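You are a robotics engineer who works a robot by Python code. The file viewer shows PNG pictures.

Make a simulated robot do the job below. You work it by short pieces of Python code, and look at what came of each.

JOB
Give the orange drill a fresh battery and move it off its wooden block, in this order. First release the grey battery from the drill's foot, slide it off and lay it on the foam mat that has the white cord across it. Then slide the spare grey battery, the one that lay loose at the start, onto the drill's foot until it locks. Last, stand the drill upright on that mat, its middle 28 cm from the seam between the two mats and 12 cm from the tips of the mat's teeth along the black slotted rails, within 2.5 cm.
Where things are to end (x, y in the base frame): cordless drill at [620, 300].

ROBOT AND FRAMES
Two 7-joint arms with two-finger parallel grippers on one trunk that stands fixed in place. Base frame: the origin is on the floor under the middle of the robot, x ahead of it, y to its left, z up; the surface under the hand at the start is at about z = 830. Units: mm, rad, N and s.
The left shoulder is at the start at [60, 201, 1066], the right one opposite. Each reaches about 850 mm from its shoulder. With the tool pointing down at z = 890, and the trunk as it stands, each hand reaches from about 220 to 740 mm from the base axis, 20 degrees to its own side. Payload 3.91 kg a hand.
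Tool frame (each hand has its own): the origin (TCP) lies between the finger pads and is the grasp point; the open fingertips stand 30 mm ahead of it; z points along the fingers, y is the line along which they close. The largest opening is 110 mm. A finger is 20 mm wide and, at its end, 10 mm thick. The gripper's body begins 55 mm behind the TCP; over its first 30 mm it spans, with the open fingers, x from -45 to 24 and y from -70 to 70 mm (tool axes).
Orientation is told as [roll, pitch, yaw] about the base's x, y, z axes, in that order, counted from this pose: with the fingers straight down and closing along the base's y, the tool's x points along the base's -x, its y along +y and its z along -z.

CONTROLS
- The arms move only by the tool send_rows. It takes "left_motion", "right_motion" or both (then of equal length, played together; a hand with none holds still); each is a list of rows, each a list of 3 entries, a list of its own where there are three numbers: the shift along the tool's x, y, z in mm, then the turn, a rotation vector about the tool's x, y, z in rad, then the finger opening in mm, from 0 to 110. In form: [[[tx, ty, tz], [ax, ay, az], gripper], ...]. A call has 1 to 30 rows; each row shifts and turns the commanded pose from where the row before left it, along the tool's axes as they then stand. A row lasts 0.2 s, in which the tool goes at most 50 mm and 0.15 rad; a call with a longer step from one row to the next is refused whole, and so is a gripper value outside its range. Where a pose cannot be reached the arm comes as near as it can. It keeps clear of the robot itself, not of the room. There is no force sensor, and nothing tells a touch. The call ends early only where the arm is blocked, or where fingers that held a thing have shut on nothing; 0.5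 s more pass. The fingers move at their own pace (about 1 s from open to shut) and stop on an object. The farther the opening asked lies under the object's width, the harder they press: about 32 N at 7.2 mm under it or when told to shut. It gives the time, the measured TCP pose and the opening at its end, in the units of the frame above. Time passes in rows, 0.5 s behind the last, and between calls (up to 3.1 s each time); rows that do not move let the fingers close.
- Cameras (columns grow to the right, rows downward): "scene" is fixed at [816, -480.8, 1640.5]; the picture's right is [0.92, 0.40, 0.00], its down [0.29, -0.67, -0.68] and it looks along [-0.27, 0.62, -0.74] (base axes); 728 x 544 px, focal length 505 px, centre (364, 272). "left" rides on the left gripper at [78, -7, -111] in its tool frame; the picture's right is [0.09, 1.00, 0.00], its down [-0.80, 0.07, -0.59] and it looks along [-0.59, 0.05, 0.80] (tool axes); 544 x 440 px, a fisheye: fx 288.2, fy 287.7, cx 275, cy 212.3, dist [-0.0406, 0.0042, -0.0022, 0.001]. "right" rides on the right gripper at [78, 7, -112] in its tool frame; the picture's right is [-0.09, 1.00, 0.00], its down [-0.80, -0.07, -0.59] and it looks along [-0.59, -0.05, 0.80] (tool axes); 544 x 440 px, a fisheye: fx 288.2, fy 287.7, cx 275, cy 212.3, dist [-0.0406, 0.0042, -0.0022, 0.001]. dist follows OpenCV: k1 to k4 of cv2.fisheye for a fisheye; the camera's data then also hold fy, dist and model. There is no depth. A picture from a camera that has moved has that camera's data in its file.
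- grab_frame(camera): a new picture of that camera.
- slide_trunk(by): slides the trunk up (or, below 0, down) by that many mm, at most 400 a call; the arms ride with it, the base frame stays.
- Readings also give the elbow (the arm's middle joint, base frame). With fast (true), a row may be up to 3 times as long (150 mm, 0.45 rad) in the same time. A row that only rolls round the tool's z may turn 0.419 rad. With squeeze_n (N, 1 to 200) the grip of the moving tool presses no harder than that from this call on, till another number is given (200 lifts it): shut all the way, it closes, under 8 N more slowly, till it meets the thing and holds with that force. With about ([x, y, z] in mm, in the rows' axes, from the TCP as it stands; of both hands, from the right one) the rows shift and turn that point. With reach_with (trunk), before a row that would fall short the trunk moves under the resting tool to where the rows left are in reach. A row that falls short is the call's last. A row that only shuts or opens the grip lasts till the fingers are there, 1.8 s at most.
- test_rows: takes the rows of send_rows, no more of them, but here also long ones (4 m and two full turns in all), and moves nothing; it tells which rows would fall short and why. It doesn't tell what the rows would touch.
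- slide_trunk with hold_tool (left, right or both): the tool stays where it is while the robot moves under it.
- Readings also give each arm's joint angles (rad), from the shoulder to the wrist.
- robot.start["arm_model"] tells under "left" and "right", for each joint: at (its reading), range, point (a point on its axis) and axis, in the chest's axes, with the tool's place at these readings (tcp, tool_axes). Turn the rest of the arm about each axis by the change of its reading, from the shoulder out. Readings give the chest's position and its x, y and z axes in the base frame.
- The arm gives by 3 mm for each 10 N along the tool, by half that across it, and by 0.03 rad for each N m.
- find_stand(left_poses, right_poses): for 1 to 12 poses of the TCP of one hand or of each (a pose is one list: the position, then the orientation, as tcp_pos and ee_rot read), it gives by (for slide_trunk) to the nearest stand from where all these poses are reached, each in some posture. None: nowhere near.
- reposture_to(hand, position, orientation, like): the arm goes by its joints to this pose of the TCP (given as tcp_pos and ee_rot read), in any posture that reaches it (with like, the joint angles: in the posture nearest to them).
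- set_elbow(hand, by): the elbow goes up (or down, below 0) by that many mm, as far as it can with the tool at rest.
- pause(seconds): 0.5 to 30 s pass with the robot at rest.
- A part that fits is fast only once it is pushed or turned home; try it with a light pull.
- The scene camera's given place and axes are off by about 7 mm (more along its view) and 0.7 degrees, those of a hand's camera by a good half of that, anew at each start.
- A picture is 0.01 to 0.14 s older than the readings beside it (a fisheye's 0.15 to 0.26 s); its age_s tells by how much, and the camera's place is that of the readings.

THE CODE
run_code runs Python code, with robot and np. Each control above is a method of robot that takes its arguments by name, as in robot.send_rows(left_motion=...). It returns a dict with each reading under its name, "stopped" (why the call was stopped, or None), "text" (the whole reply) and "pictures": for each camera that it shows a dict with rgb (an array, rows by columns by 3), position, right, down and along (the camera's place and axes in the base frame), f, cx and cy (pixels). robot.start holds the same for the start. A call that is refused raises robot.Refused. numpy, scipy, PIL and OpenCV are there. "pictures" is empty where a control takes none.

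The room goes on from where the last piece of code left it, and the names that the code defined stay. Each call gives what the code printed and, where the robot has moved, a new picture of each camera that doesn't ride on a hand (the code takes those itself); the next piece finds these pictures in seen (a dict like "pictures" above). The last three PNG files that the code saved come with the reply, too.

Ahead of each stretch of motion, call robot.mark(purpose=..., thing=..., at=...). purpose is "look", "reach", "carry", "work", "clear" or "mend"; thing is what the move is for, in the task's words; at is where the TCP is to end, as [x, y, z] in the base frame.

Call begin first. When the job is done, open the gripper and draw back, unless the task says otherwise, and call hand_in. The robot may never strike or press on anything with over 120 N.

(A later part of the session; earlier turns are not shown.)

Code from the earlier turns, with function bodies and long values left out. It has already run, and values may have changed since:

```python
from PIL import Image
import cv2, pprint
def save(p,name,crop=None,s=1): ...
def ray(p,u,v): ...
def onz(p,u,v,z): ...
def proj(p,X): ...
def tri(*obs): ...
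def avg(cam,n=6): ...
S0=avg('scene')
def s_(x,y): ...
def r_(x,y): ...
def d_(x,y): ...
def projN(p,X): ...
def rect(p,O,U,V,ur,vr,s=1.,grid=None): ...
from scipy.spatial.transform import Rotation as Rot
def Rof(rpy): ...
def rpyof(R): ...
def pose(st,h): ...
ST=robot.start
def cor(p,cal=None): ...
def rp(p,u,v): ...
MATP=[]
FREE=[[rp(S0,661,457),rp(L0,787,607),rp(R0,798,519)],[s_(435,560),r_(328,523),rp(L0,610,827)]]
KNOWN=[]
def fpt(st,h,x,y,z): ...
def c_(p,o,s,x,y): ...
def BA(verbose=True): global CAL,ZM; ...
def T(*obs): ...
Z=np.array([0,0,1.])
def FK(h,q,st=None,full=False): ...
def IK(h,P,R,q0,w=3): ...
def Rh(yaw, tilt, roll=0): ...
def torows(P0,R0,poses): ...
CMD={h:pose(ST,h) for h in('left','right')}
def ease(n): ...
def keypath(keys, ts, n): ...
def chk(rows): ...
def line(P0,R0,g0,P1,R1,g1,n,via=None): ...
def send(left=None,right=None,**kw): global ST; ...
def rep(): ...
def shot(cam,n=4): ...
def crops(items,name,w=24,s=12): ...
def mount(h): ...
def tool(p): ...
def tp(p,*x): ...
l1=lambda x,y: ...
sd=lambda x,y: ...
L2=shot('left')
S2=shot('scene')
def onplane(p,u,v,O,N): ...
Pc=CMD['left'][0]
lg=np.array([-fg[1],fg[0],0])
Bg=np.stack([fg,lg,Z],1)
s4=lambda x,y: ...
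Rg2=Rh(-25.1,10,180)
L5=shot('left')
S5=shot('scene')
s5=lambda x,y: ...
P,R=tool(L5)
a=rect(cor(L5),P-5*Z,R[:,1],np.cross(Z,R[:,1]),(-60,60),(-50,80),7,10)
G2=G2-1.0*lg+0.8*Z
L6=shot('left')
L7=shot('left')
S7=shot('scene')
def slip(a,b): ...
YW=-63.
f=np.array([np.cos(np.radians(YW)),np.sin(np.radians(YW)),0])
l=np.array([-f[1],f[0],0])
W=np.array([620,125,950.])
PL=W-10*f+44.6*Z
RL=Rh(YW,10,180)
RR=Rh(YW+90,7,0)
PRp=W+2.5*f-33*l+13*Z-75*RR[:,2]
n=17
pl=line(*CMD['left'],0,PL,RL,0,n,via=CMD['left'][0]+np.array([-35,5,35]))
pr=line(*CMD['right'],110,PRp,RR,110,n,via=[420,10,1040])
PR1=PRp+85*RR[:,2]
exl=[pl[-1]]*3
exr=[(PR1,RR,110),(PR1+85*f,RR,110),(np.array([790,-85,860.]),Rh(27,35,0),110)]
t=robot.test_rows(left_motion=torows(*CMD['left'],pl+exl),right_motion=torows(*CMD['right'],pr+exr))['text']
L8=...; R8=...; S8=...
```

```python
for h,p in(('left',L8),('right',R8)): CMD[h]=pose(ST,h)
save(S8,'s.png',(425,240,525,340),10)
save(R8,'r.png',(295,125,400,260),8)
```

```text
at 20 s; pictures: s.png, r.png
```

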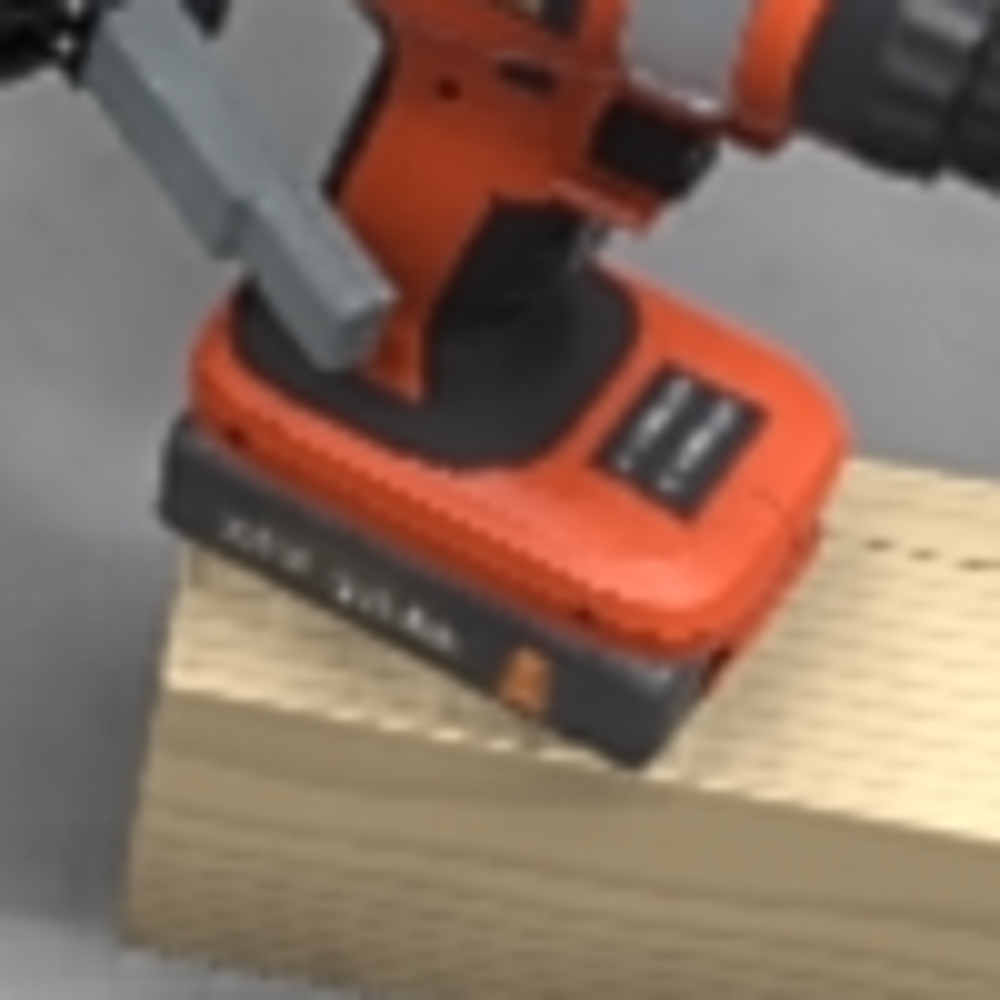

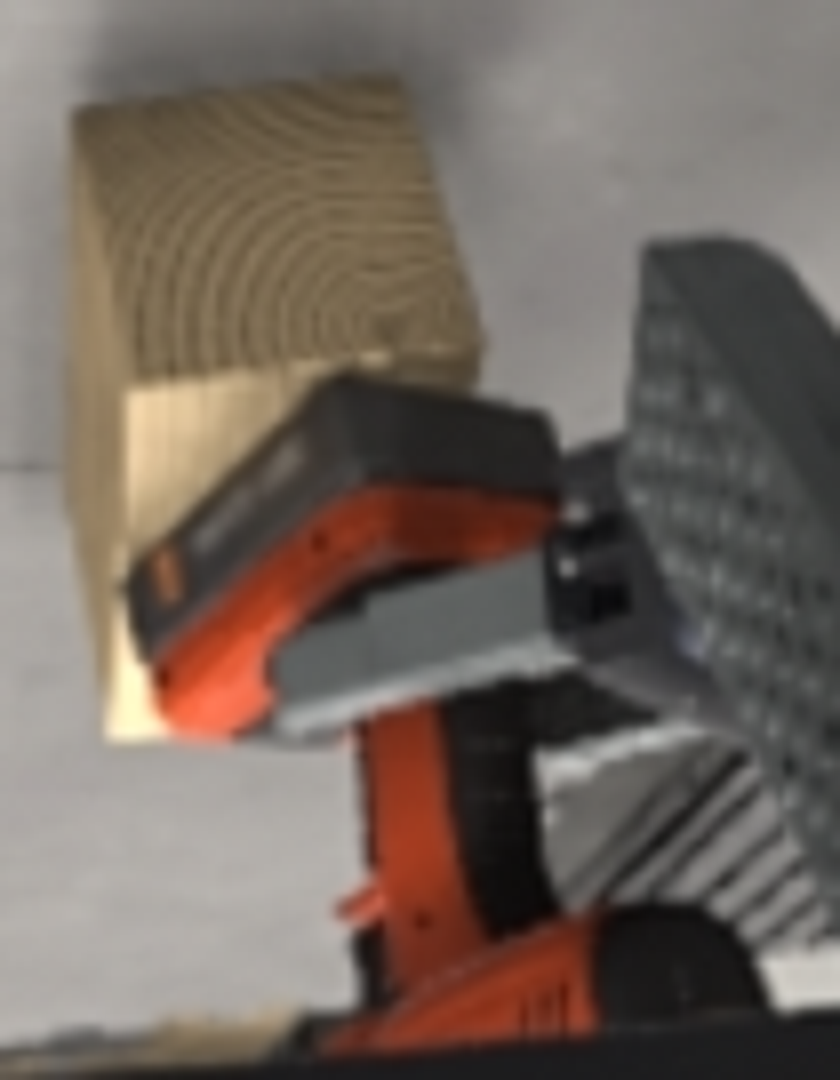

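```python
s8=lambda x,y:c_(S8,(425,240),10,x,y);r8=lambda x,y:c_(R8,(295,125),8,x,y)
for n,a,b in(('blk top',(163,685),(127,388)),('blk bot',(122,942),(72,108)),('bat RR',(158,520),(335,372)),('bat FR',(632,772),(122,582)),('screwA',(237,436),(320,543)),('logo',(527,682),(166,572)),('hscrew',(447,88),(422,918)),('guard',(645,228),(337,915)),('tip',(398,298),(272,732))):
    print(n,T(s8(*a),r8(*b)))
print('tip exp',tp(L8,10,20.2,30))
print('block L8',onz(cor(L8),259/2,347/2,914),onz(cor(L8),391/2,280/2,914),'L5',onz(cor(L5),335/2,305/2,914))
d=np.abs(S8['rgb']-S0['rgb']).mean(2)[250:370,420:580]
Image.fromarray(np.clip(d*5,0,255).astype(np.uint8)).resize((960,720)).save('a.png')
save(S8,'s.png',(400,160,600,370),5)
```

```text
blk top (array([721.7,  98.2, 914.5]), [np.float64(1.1), np.float64(1.1)])
blk bot (array([722.6,  99.9, 832.1]), [np.float64(1.5), np.float64(1.5)])
bat RR (array([709.3, 139.5, 917.1]), [np.float64(5.9), np.float64(5.9)])
bat FR (array([805.5, 110.7, 919.4]), [np.float64(3.0), np.float64(3.0)])
screwA (array([721.9, 131.8, 954. ]), [np.float64(4.9), np.float64(4.9)])
logo (array([783.4, 115.9, 928.5]), [np.float64(3.1), np.float64(3.1)])
hscrew (array([ 743.2,  145.7, 1036.5]), [np.float64(3.1), np.float64(3.1)])
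guard (array([ 781.1,  140.6, 1021.9]), [np.float64(2.6), np.float64(2.6)])
tip (array([744.4, 125.7, 994.5]), [np.float64(3.9), np.float64(3.9)])
tip exp [743.841 132.803 994.518]
block L8 [901.357 210.636 914.   ] [916.602 127.731 914.   ] L5 [900.453 211.226 914.   ]
at 20 s; pictures: a.png, s.png
```

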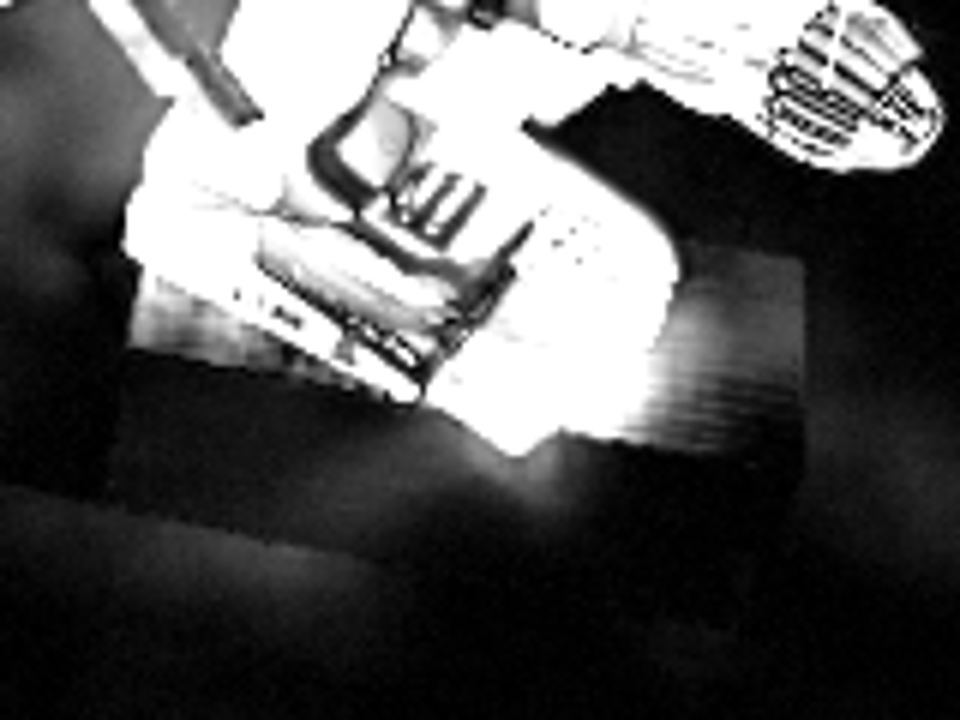

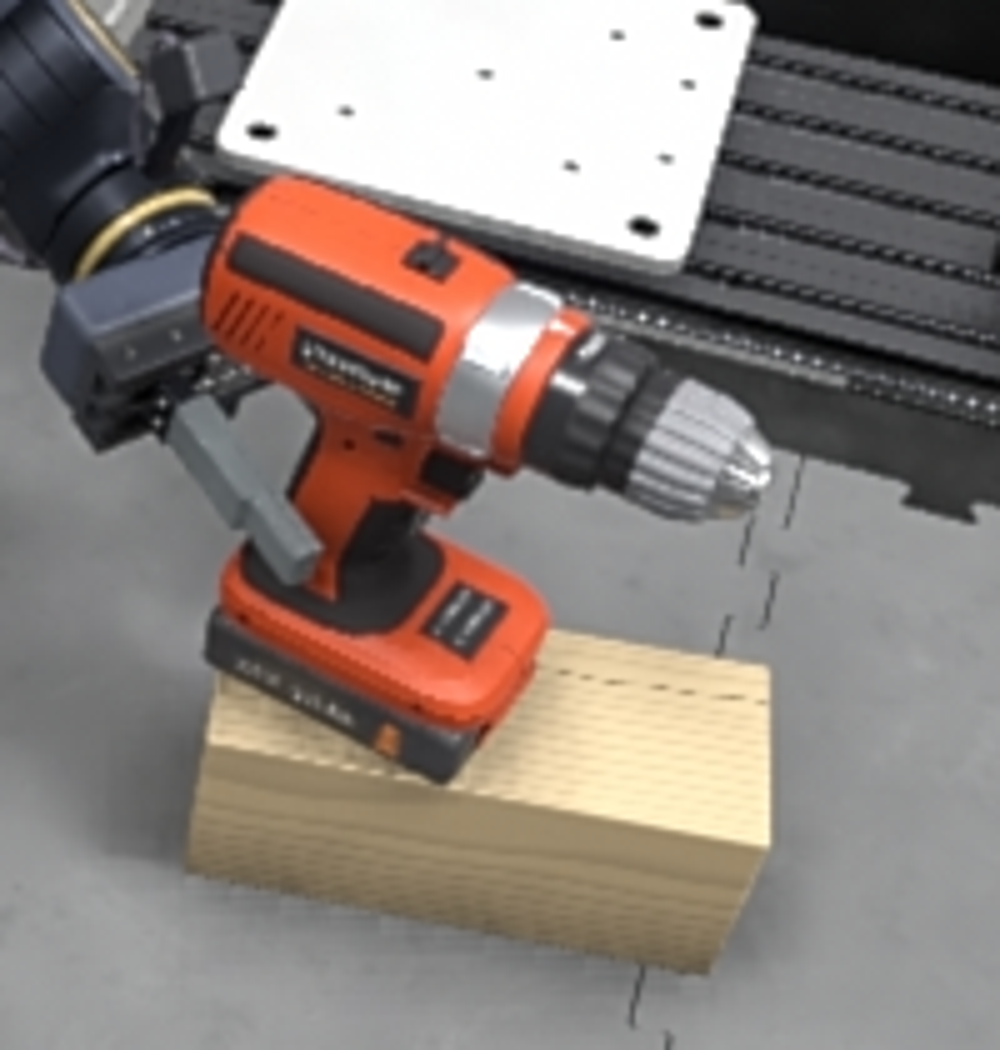

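```python
L9=shot('left');S9=shot('scene');R9=shot('right')
for a,b in((L8,L9),(S8,S9),(R8,R9)): print(np.abs(a['rgb']-b['rgb']).mean(),a['age_s'],b['age_s'],b['position']-a['position'])
for i in range(3):
    r=robot.grab_frame(camera='left');print(r['taken'],r['pictures']['left']['age_s'])
save(S9,'s.png',(425,240,525,340),10)
save(R9,'r.png',(295,125,400,260),8);save(L9,'l.png',None,2)
```

```text
4.489645304144385 0.173 0.173 [0. 0. 0.]
0.448525203350571 0.093 0.093 [0. 0. 0.]
3.738961884469697 0.23 0.23 [0. 0. 0.]
 0.173
 0.173
 0.173
at 20 s; pictures: s.png, r.png, l.png
```

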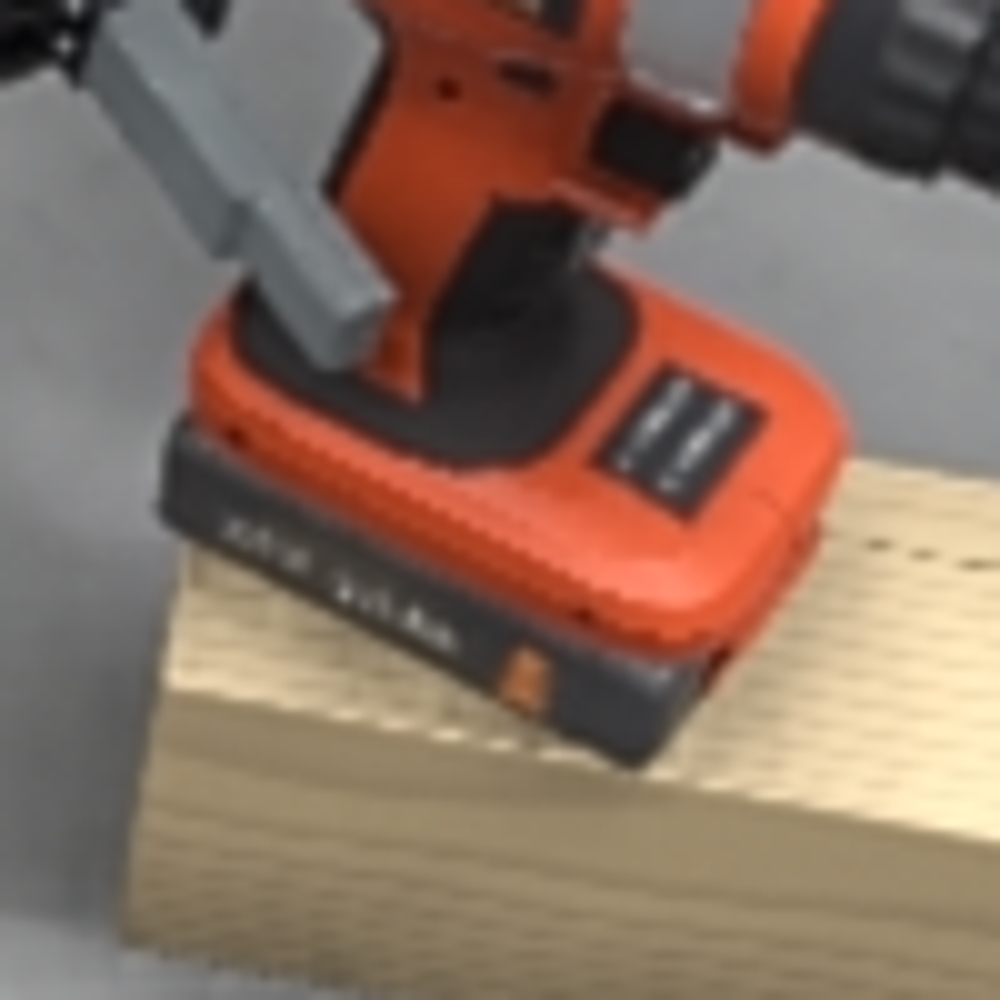

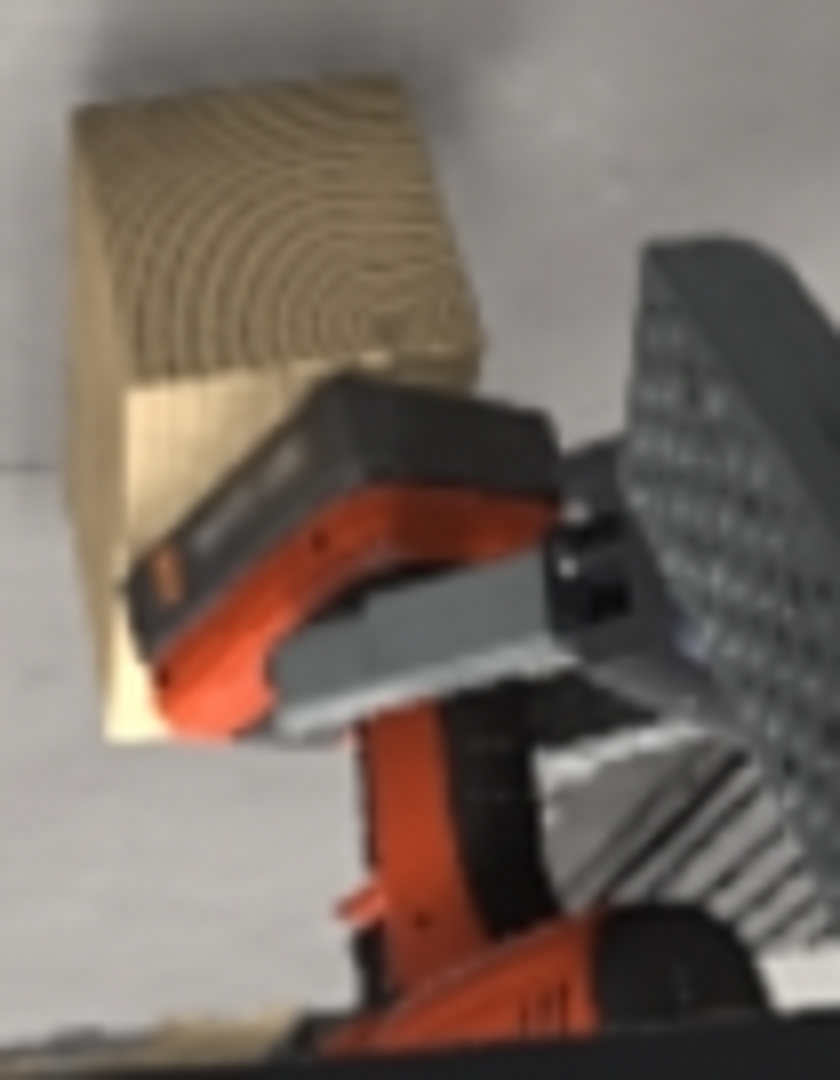

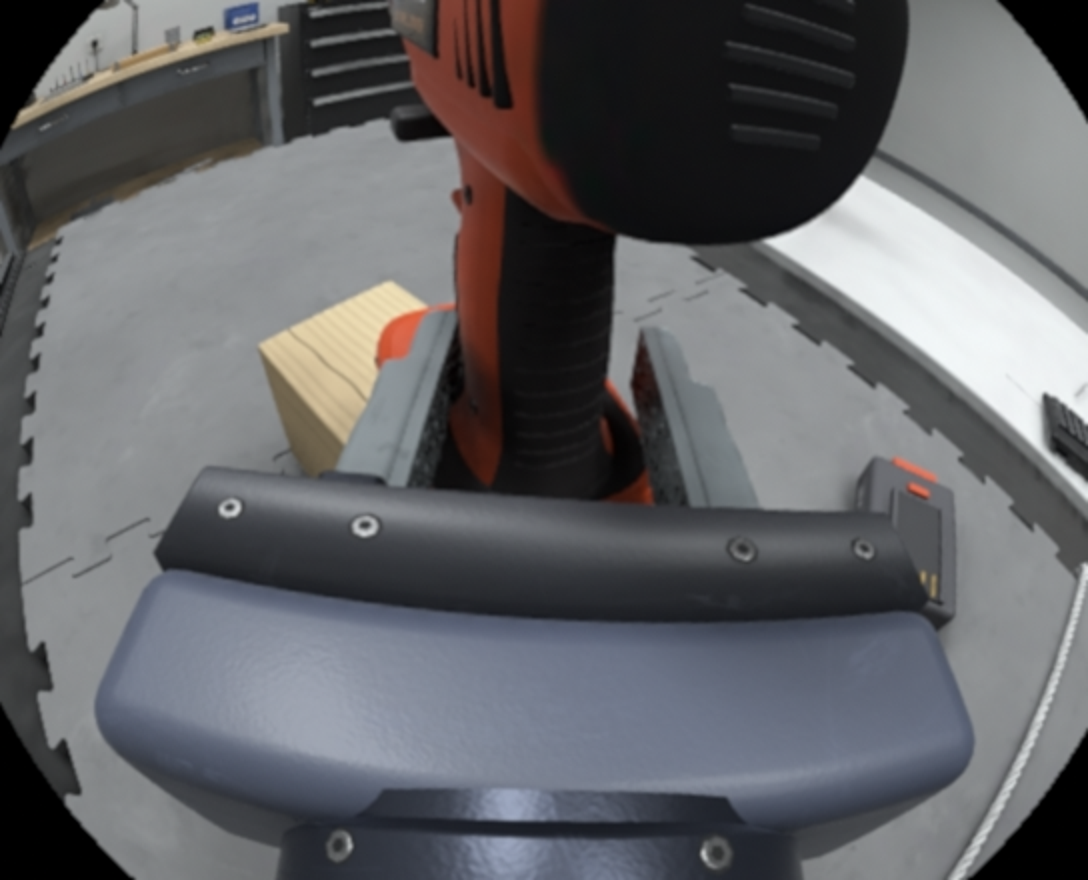

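```python
def pause(t=.5):
    global ST
    ST=robot.pause(seconds=t);print('t',ST['time']);rep()
pause(.8)
L9=shot('left');S9=shot('scene');R9=shot('right')
save(S9,'s.png',(425,240,525,340),10)
save(R9,'r.png',(295,125,400,260),8);save(L9,'l.png',None,2)
print(tool(L9)[0],tool(R9)[0])
```

```text
t 20.9
left [730.6 166.8 988.8] err [ 0.  -0.1  0.1] [-0.004  0.003  0.004] open 39.9 q [0.267, 0.976, 0.133, 1.285, 1.689, 0.665, 0.658]
right [ 412.5  -17.1 1123.8] err [ 0.6 -0.2 -0.1] [ 0.    -0.    -0.002] open 110.0 q [-1.189, 0.241, -0.534, 1.901, -0.454, 0.789, 0.74]
[732.093 167.956 989.818] [ 413.09   -17.738 1125.183]
at 21 s; pictures: scene, s.png, r.png, l.png
```

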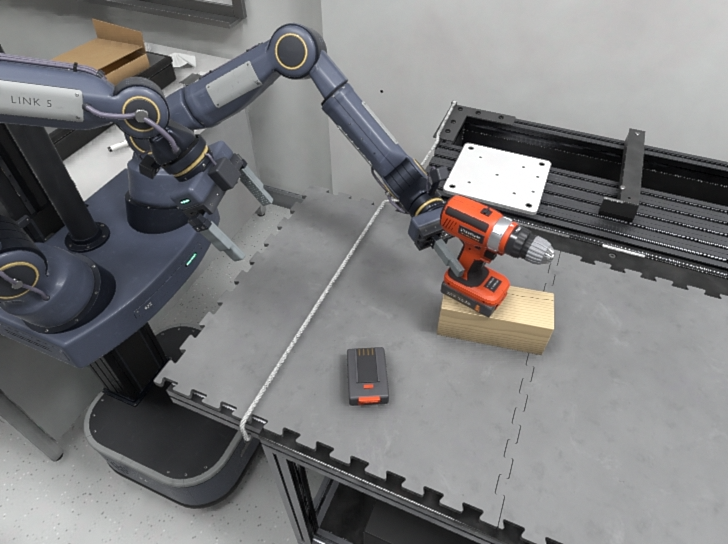

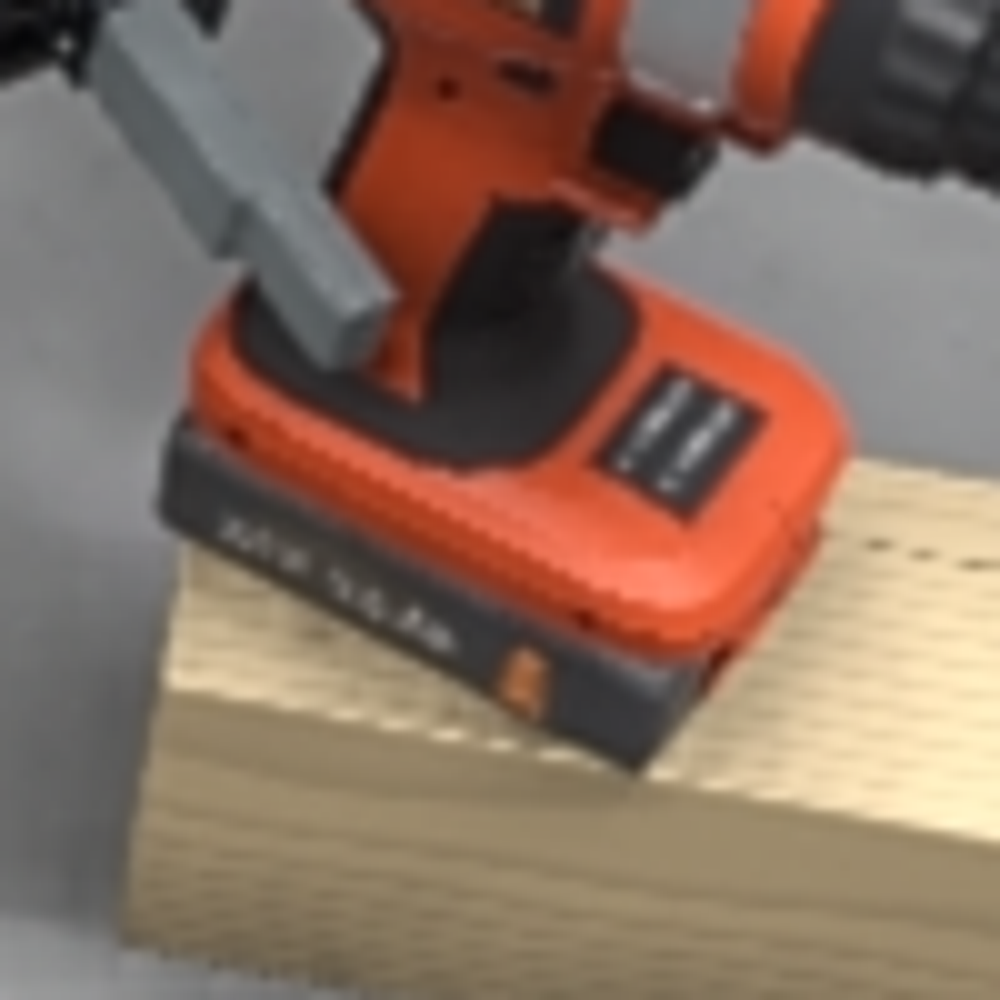

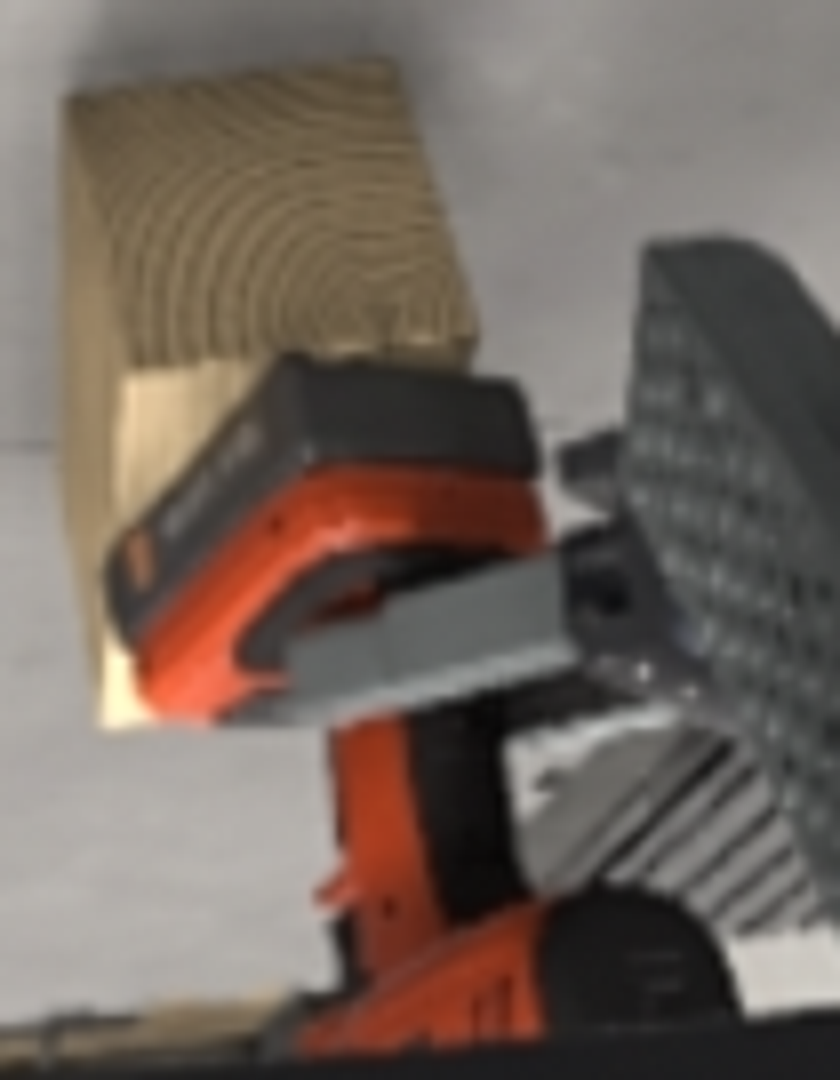

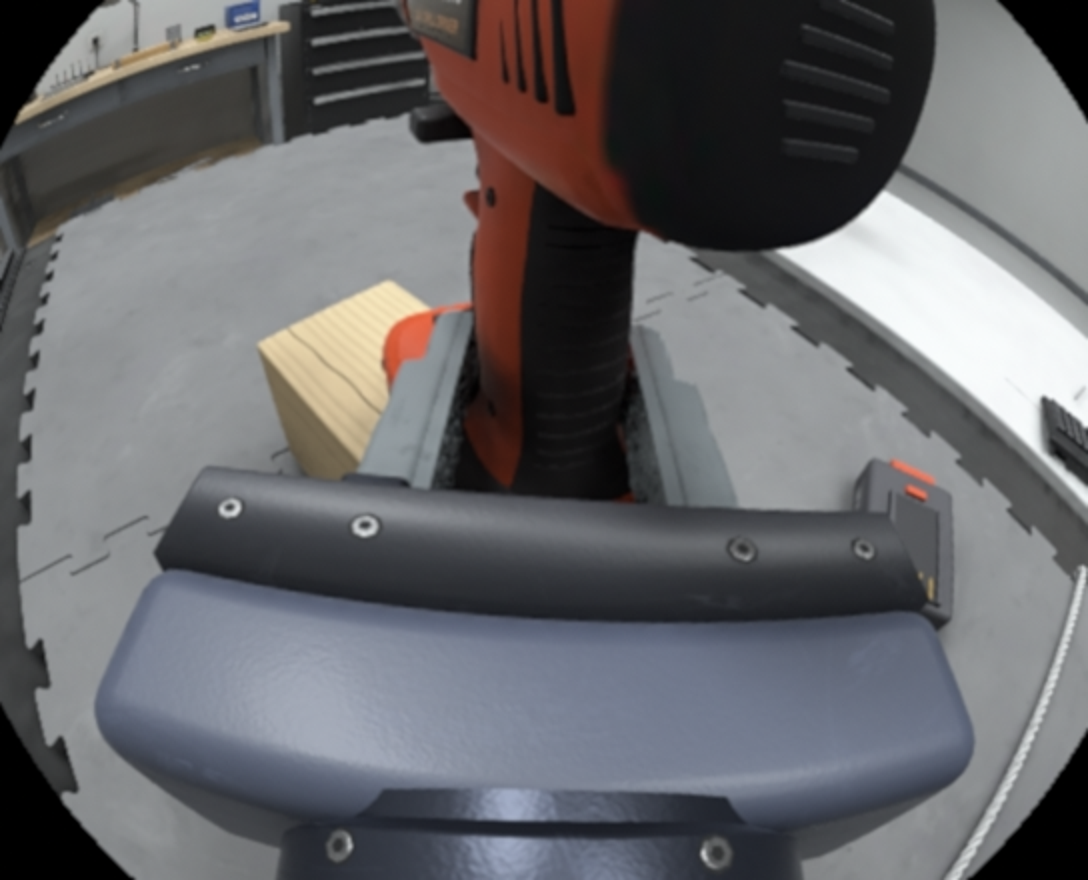

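```python
s9=lambda x,y:c_(S9,(425,240),10,x,y);r9=lambda x,y:c_(R9,(295,125),8,x,y);l9=lambda x,y:c_(L9,(0,0),2,x,y)
FREE=[FREE[0][:3]+[r9(122,372)],FREE[1][:3]+[l9(917,492)],[sd(668,567),l9(257,346)],[sd(670,747),l9(390,279),r9(98,730)],
 [s9(237,436),r9(276,523)],[s9(447,88),r9(390,907)],[s9(525,682),r9(141,561)]]
MATP[11].append(r9(63,97))
KNOWN=KNOWN[:-1]+[(tp(L9,10,20,30),s9(398,298))]
s=BA();print(s.fun[-2*len(KNOWN)-44:].round(1))
zb=914
A=onz(cor(S9),*s9(158,520)[1:],zb);Bq=onz(cor(S9),*s9(632,772)[1:],zb);print(A,Bq,np.degrees(np.arctan2(*(Bq-A)[1::-1])))
A0,B0=[onz(cor(S0),*c_(S0,(450,250),10,x,y)[1:],zb) for x,y in [(128,437),(555,760)]];print(A0,B0,np.degrees(np.arctan2(*(B0-A0)[1::-1])))
print([onz(cor(R9),*r9(*xy)[1:],zb) for xy in((280,350),(520,378),(103,560))])
```

```text
{'scene': array([-0.008,  0.006,  0.01 , -0.671, -0.108, -1.491]), 'left': array([-0.002, -0.005, -0.003,  1.347,  0.233,  0.552]), 'right': array([-0.002, -0.002, -0.003,  0.979, -1.515,  6.056])} 829.3171562897043 rms 0.5993518756393702
[[546.7, 425.0], [584.1, 425.3], [609.2, 425.1], [646.4, 425.3], [540.2, -184.9], [572.2, -185.1], [665.2, -184.8], [697.2, -185.0], [759.9, -185.2], [278.5, -200.0], [279.5, 424.4], [722.3, 98.7]] [[721.7, 97.3, 912.4], [648.9, -73.5, 860.9], [903.6, 212.3, 913.9], [917.9, 128.6, 914.5], [721.6, 124.6, 953.3], [743.4, 139.4, 1036.8], [782.3, 110.2, 929.1]]
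[ 0.8 -0.6 -0.7  0.4  0.9 -1.1 -0.1  0.5 -0.2 -0.1 -0.1 -0.2  0.7  0.4  0.5  0.5  0.5  0.4 -0.7  0.2  0.4  0.7 -0.5  0.5 -0.3 -0.2  0.3  0.4  0.5
 -0.3  1.8 -0.5 -0.2  0.6  0.5  0.3 -0.2  0.7  0.6  0.4 -0.1  0.4  0.4  0.2  0.2 -1.  -0.6  0.5 -0.2 -0.7  0.3 -0.4 -1.1  0.4 -1.6 -0.4  0.1  0.2
  0.7  0.7 -0.3 -1.3  0.6  0.9 -0.4 -1.2 -0.3  1.3  1.6 -0.8 -0.9 -0.7 -1.5  0.5  0.8 -1.4]
[708.44  134.196 914.   ] [804.473 110.595 914.   ] -13.807272888137028
[747.587 146.205 914.   ] [837.354 103.329 914.   ] -25.53094292390029
[array([712.117, 131.421, 914.   ]), array([728.101, 196.843, 914.   ]), array([809.021, 107.83 , 914.   ])]
at 21 s; pictures: none, as the robot has not moved
```

```python
YD=-13.8;fd=np.array([np.cos(np.radians(YD)),np.sin(np.radians(YD)),0]);ld=np.array([-fd[1],fd[0],0]);BD=np.stack([fd,ld,Z],1);OD=np.array([766,153,914.])
Image.fromarray(rect(cor(S9),OD,fd,Z,(-110,130),(-40,220),4,10)).save('a.png')
a=rect(cor(R9),OD-49*fd,-ld,Z,(-60,60),(-20,200),4,10)
b=rect(cor(R9),OD-17*ld,fd,Z,(-90,60),(-20,200),4,10)
Image.fromarray(np.hstack([a,b])).save('b.png')
print('tcp in drill',(tool(L9)[0]-OD)@BD)
for n,a,b in(('hscrew',(447,88),(390,907)),('guard',(645,228),(315,895)),('screwA',(237,436),(276,523))): print(n,(T(s9(*a),r9(*b))[0]-OD)@BD)
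print('vent mid',(T(l9(836,81),r9(657,976))[0]-OD)@BD)
# camera cube in the tool frame (scene picture S2, side plane)
P,R=tool(L2)
Image.fromarray(rect(cor(S2),P+6*R[:,1],R[:,2],R[:,0],(-200,50),(-70,130),4,10)).save('c.png')
```

```text
tcp in drill [-36.496   6.436  75.818]
hscrew [-18.801 -18.622 122.9  ]
guard [ 18.332 -12.591 106.2  ]
screwA [-36.441 -38.195  39.4  ]
vent mid [-79.074  -1.711 163.2  ]
at 21 s; pictures: a.png, b.png, c.png
```

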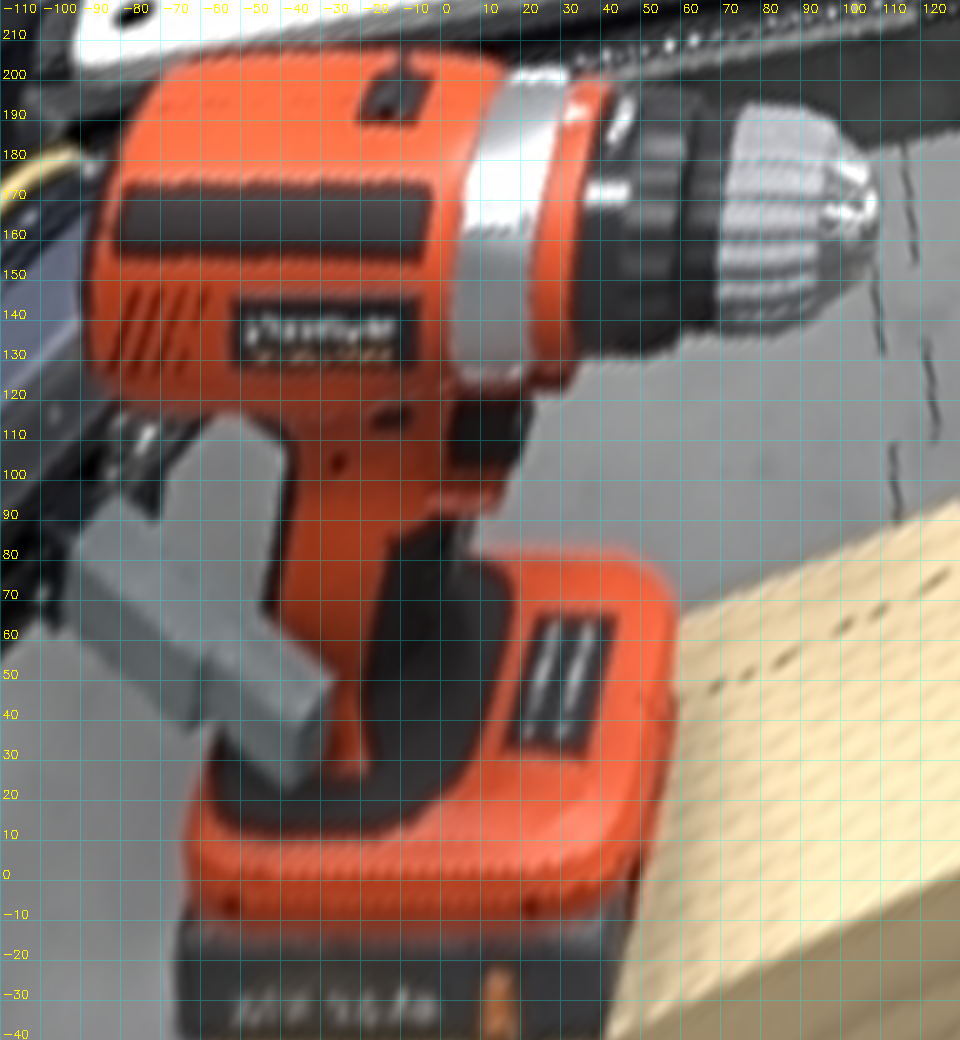

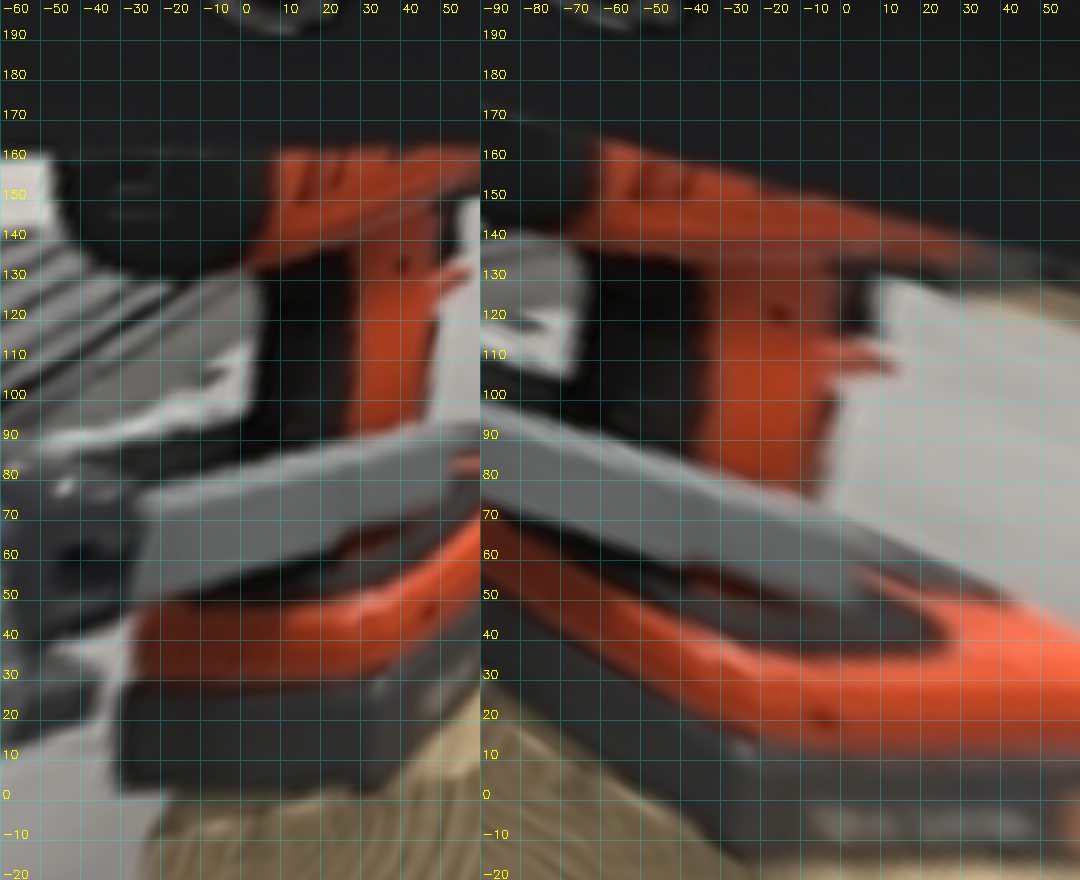

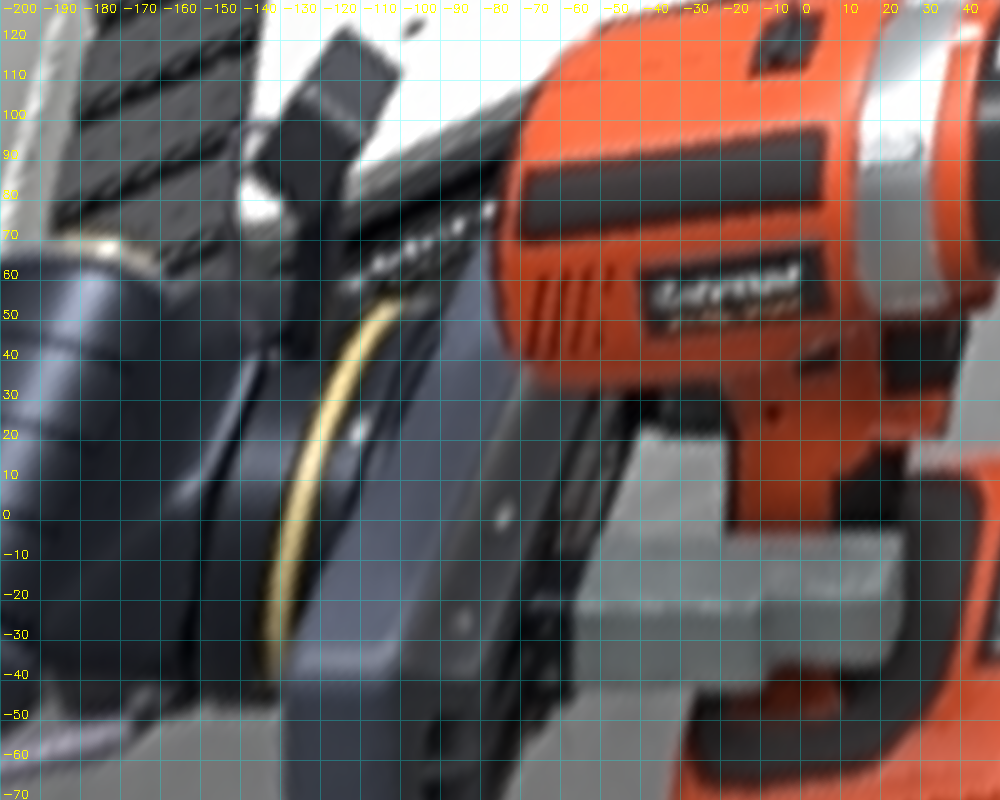

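```python
OD2=OD-1.0*ld
Rd=Rh(YD,0,180)
P0,R0_=CMD['left']
G3=OD2+4*fd+77*Z-np.array([0,1,0.8])
mid=G3-34*fd
robot.mark(purpose='mend',thing='orange drill',at=G3.round().tolist())
ps=[(P0,R0_,60)]+line(P0,R0_,60,mid,Rd,60,5)+line(mid,Rd,60,G3,Rd,48,5)+[(G3,Rd,48)]
print(chk(torows(*CMD['left'],ps)))
r=send(left=ps)
L10=shot('left');S10=shot('scene');R10=shot('right')
print((tool(L10)[0]-OD)@BD,Rot.from_matrix(tool(L10)[1]@Rd.T).as_rotvec())
save(S10,'s.png',(415,230,525,340),9)
save(R10,'r.png',(295,125,400,260),8);save(L10,'l.png',None,2)
def shift(a,b,box,m=8):
    x0,y0,x1,y1=box;M=cv2.matchTemplate(np.float32(b['rgb'])[y0-m:y1+m,x0-m:x1+m],np.float32(a['rgb'])[y0:y1,x0:x1],cv2.TM_CCOEFF_NORMED);_,v,_,(x,y)=cv2.minMaxLoc(M)
    sub=lambda z:.5*(z[0]-z[2])/(z[0]-2*z[1]+z[2]) if len(z)==3 else 0
    return round(float(x-m+sub(M[y,max(x-1,0):x+2])),2),round(float(y-m+sub(M[max(y-1,0):y+2,x])),2),round(v,2)
print('chuck',shift(S9,S10,(515,228,558,268)),'foot',shift(S9,S10,(475,290,505,320)))
```

```text
(np.float64(8.653288904374204), np.float64(0.11931604936447492))
t 23.9 stopped None
left [770.1 149.6 990.5] err [ 0.5 -0.5  0.3] [-0.    -0.    -0.001] open 48.2 q [0.136, 1.087, 0.155, 1.318, 2.73, 0.747, -0.197]
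right [ 412.3  -16.9 1123.3] err [ 0.4  0.  -0.6] [0. 0. 0.] open 110.0 q [-1.189, 0.241, -0.534, 1.902, -0.454, 0.787, 0.742]
[ 4.221 -1.043 76.041] [-0.001  0.003 -0.001]
chuck (0.27, 0.04, 0.98) foot (0.32, 0.2, 0.96)
at 24 s; pictures: scene, s.png, r.png, l.png
```

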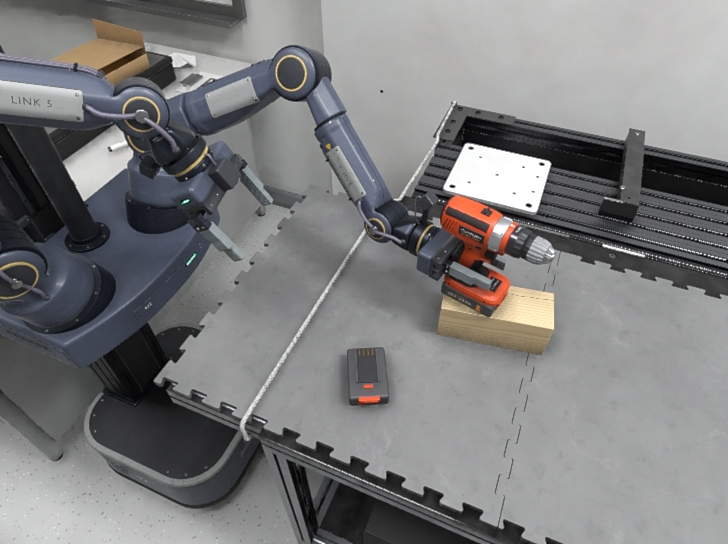

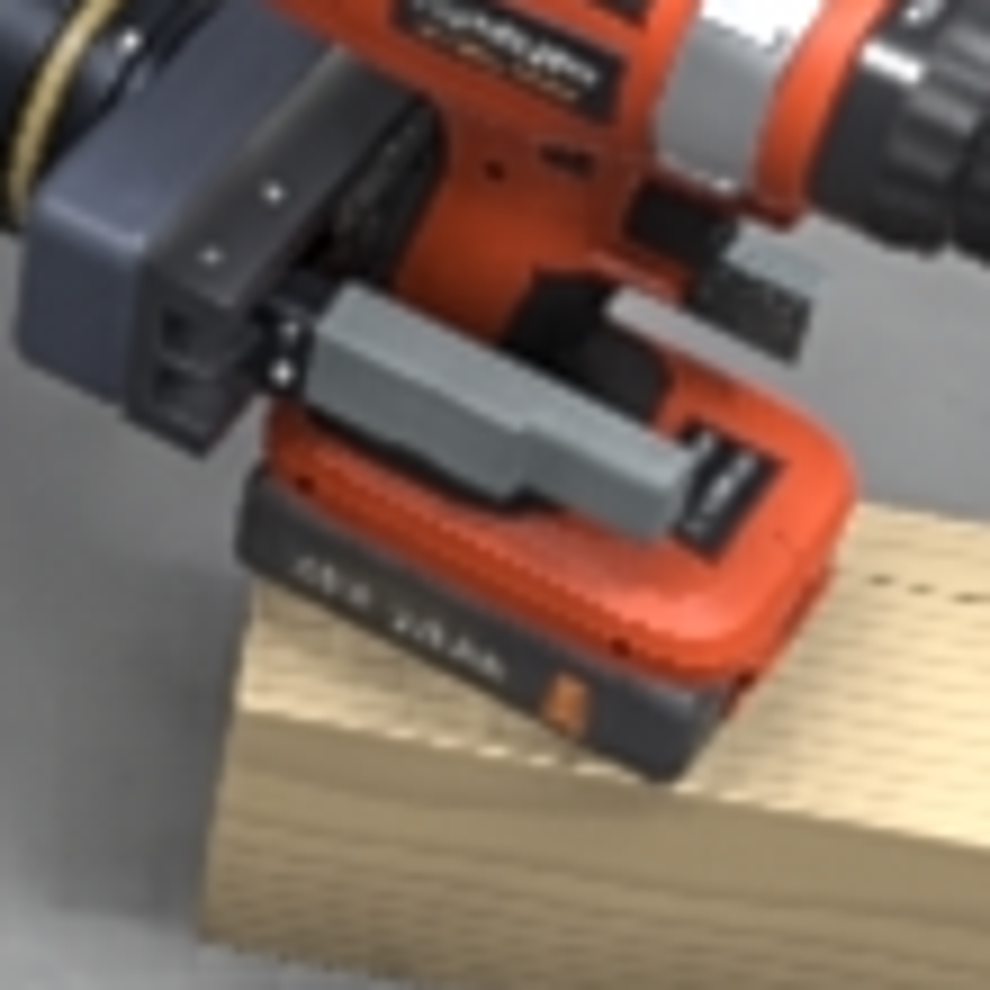

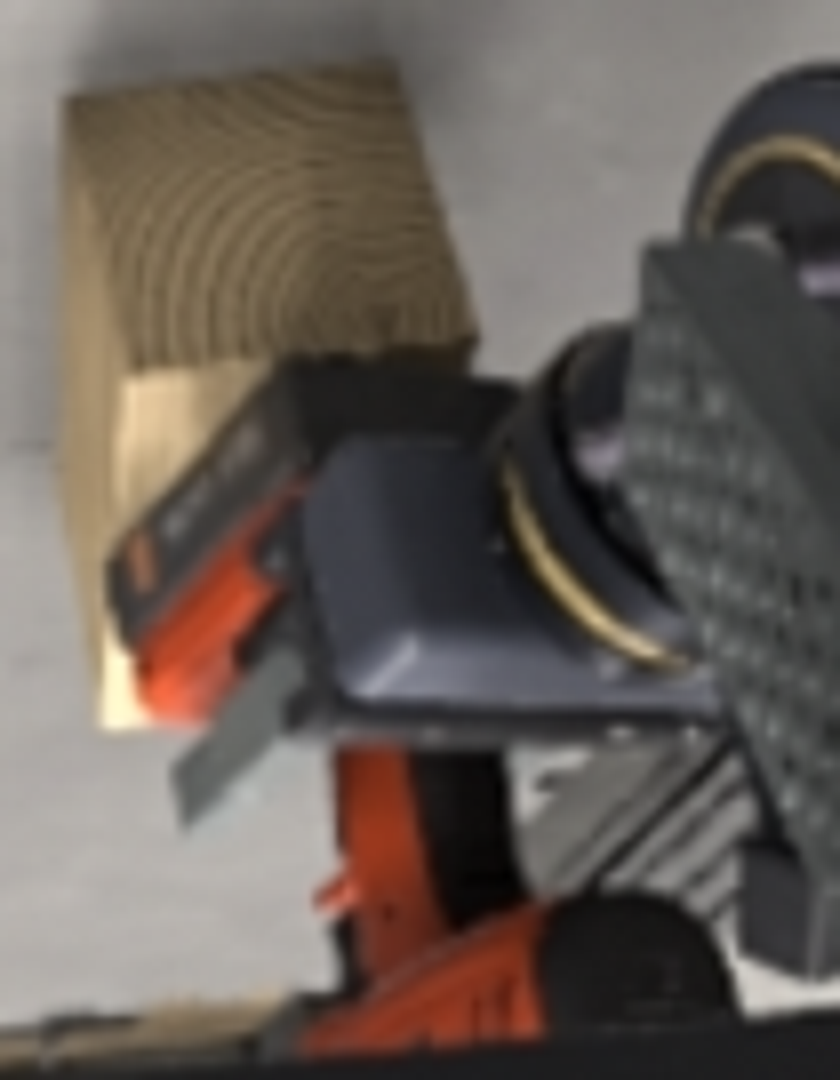

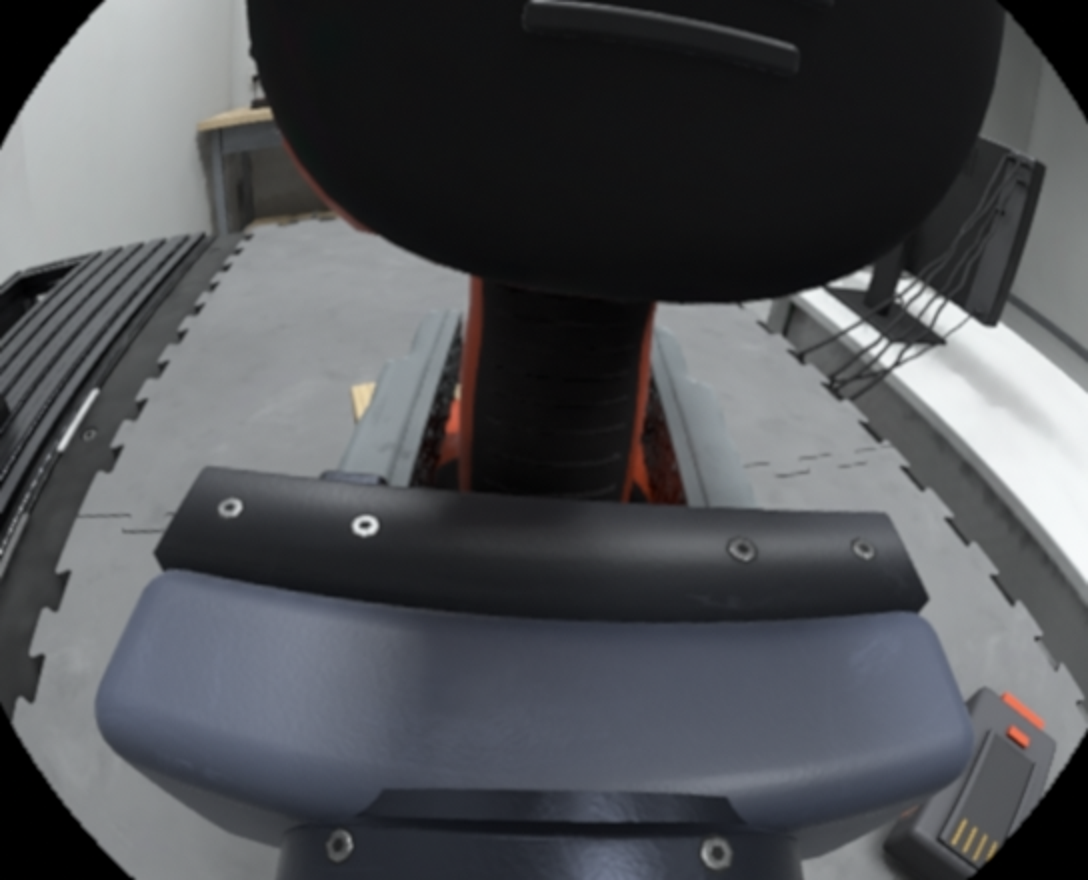

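```python
P,R=tool(L10)
a=rect(cor(L10),P-24*R[:,2],R[:,1],R[:,0],(-50,50),(-20,60),7,10)
P2,R2=tool(L2)
b=rect(cor(L2),P2,R2[:,1],R2[:,0],(-50,50),(-20,60),7,10)
Image.fromarray(np.hstack([a,b])).save('a.png')
# lowest vent ends in the tool frame
for p,pts in((L2,((524,240),(690,256))),(L10,((523,16),(800,60)))):
    P,R=tool(p);ds=[R.T@ray(cor(p),x/2-.5,y/2-.5)[1] for x,y in pts];o=R.T@(cor(p)['position']-P)
    ds=[d/d[2] for d in ds];k=13.3/(ds[1][1]-ds[0][1]);print(o+k*ds[0],o+k*ds[1])
```

```text
[ 63.789  -6.327 -67.904] [ 63.912   6.973 -67.904]
[ 80.347  -6.832 -83.522] [ 80.53    6.468 -83.522]
at 24 s; pictures: a.png
```

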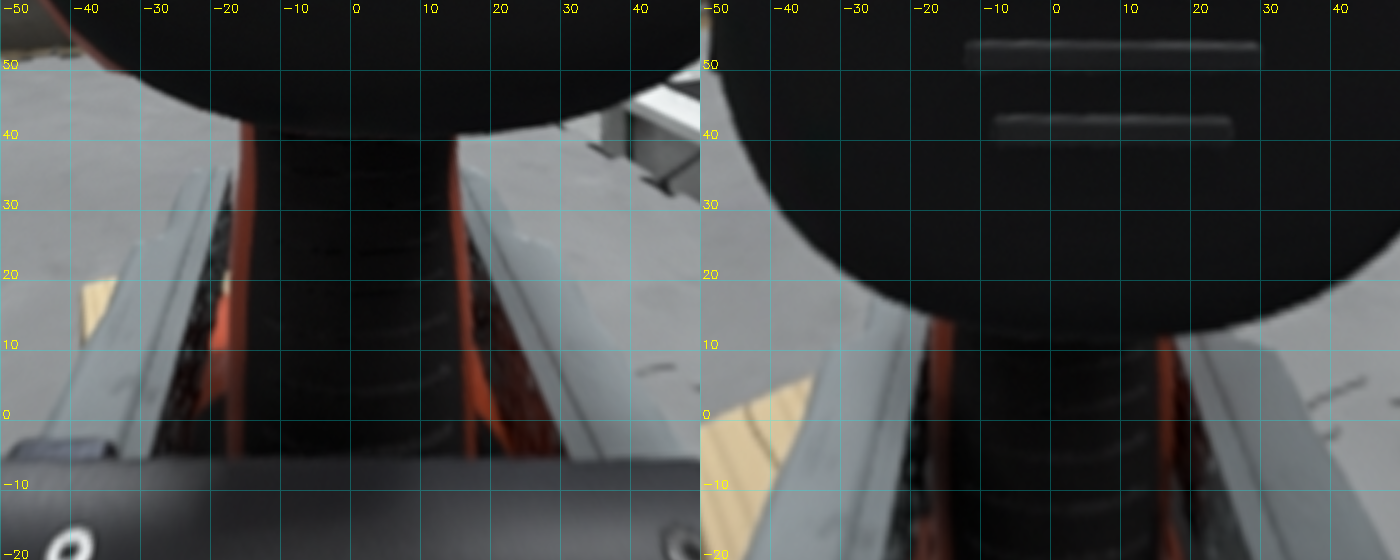

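```python
G4=G3+2.5*fd
r=send(left=[(G3+1.2*fd,Rd,42),(G4,Rd,42),(G4,Rd,42)])
L11=shot('left');S11=shot('scene');R11=shot('right')
print((tool(L11)[0]-OD)@BD)
print('chuck',shift(S10,S11,(515,228,558,268)),'foot',shift(S10,S11,(475,298,505,320)),'hand',shift(S10,S11,(418,245,445,275)))
def slip(a,b):
    out=[]
    f_=lambda p:{'rgb':(lambda l_:l_-cv2.GaussianBlur(l_,(0,0),5))(np.log(np.pad(np.float32(p['rgb']),((20,0),(0,0),(0,0)),'edge')+8))}
    A,B_=f_(a),f_(b)
    return 'vent',shift(A,B_,(365,32,410,64),20),'ribs',shift(A,B_,(245,178,312,262),8)
print(slip(L10,L11))
```

```text
t 24.7 stopped None
left [772.  150.2 990.7] err [-0.1  0.7  0.5] [0.    0.004 0.001] open 41.9 q [0.134, 1.091, 0.155, 1.306, 2.728, 0.737, -0.194]
right [ 413.4  -17.5 1123.4] err [ 1.5 -0.6 -0.5] [0. 0. 0.] open 110.0 q [-1.189, 0.243, -0.534, 1.901, -0.454, 0.787, 0.742]
[ 7.586  0.347 77.135]
chuck (1.8, 0.8, 0.96) foot (1.36, 0.57, 0.96) hand (1.56, 0.23, 0.96)
('vent', (8.53, 6.01, 0.97), 'ribs', (0.34, 3.16, 0.63))
at 25 s; pictures: scene
```

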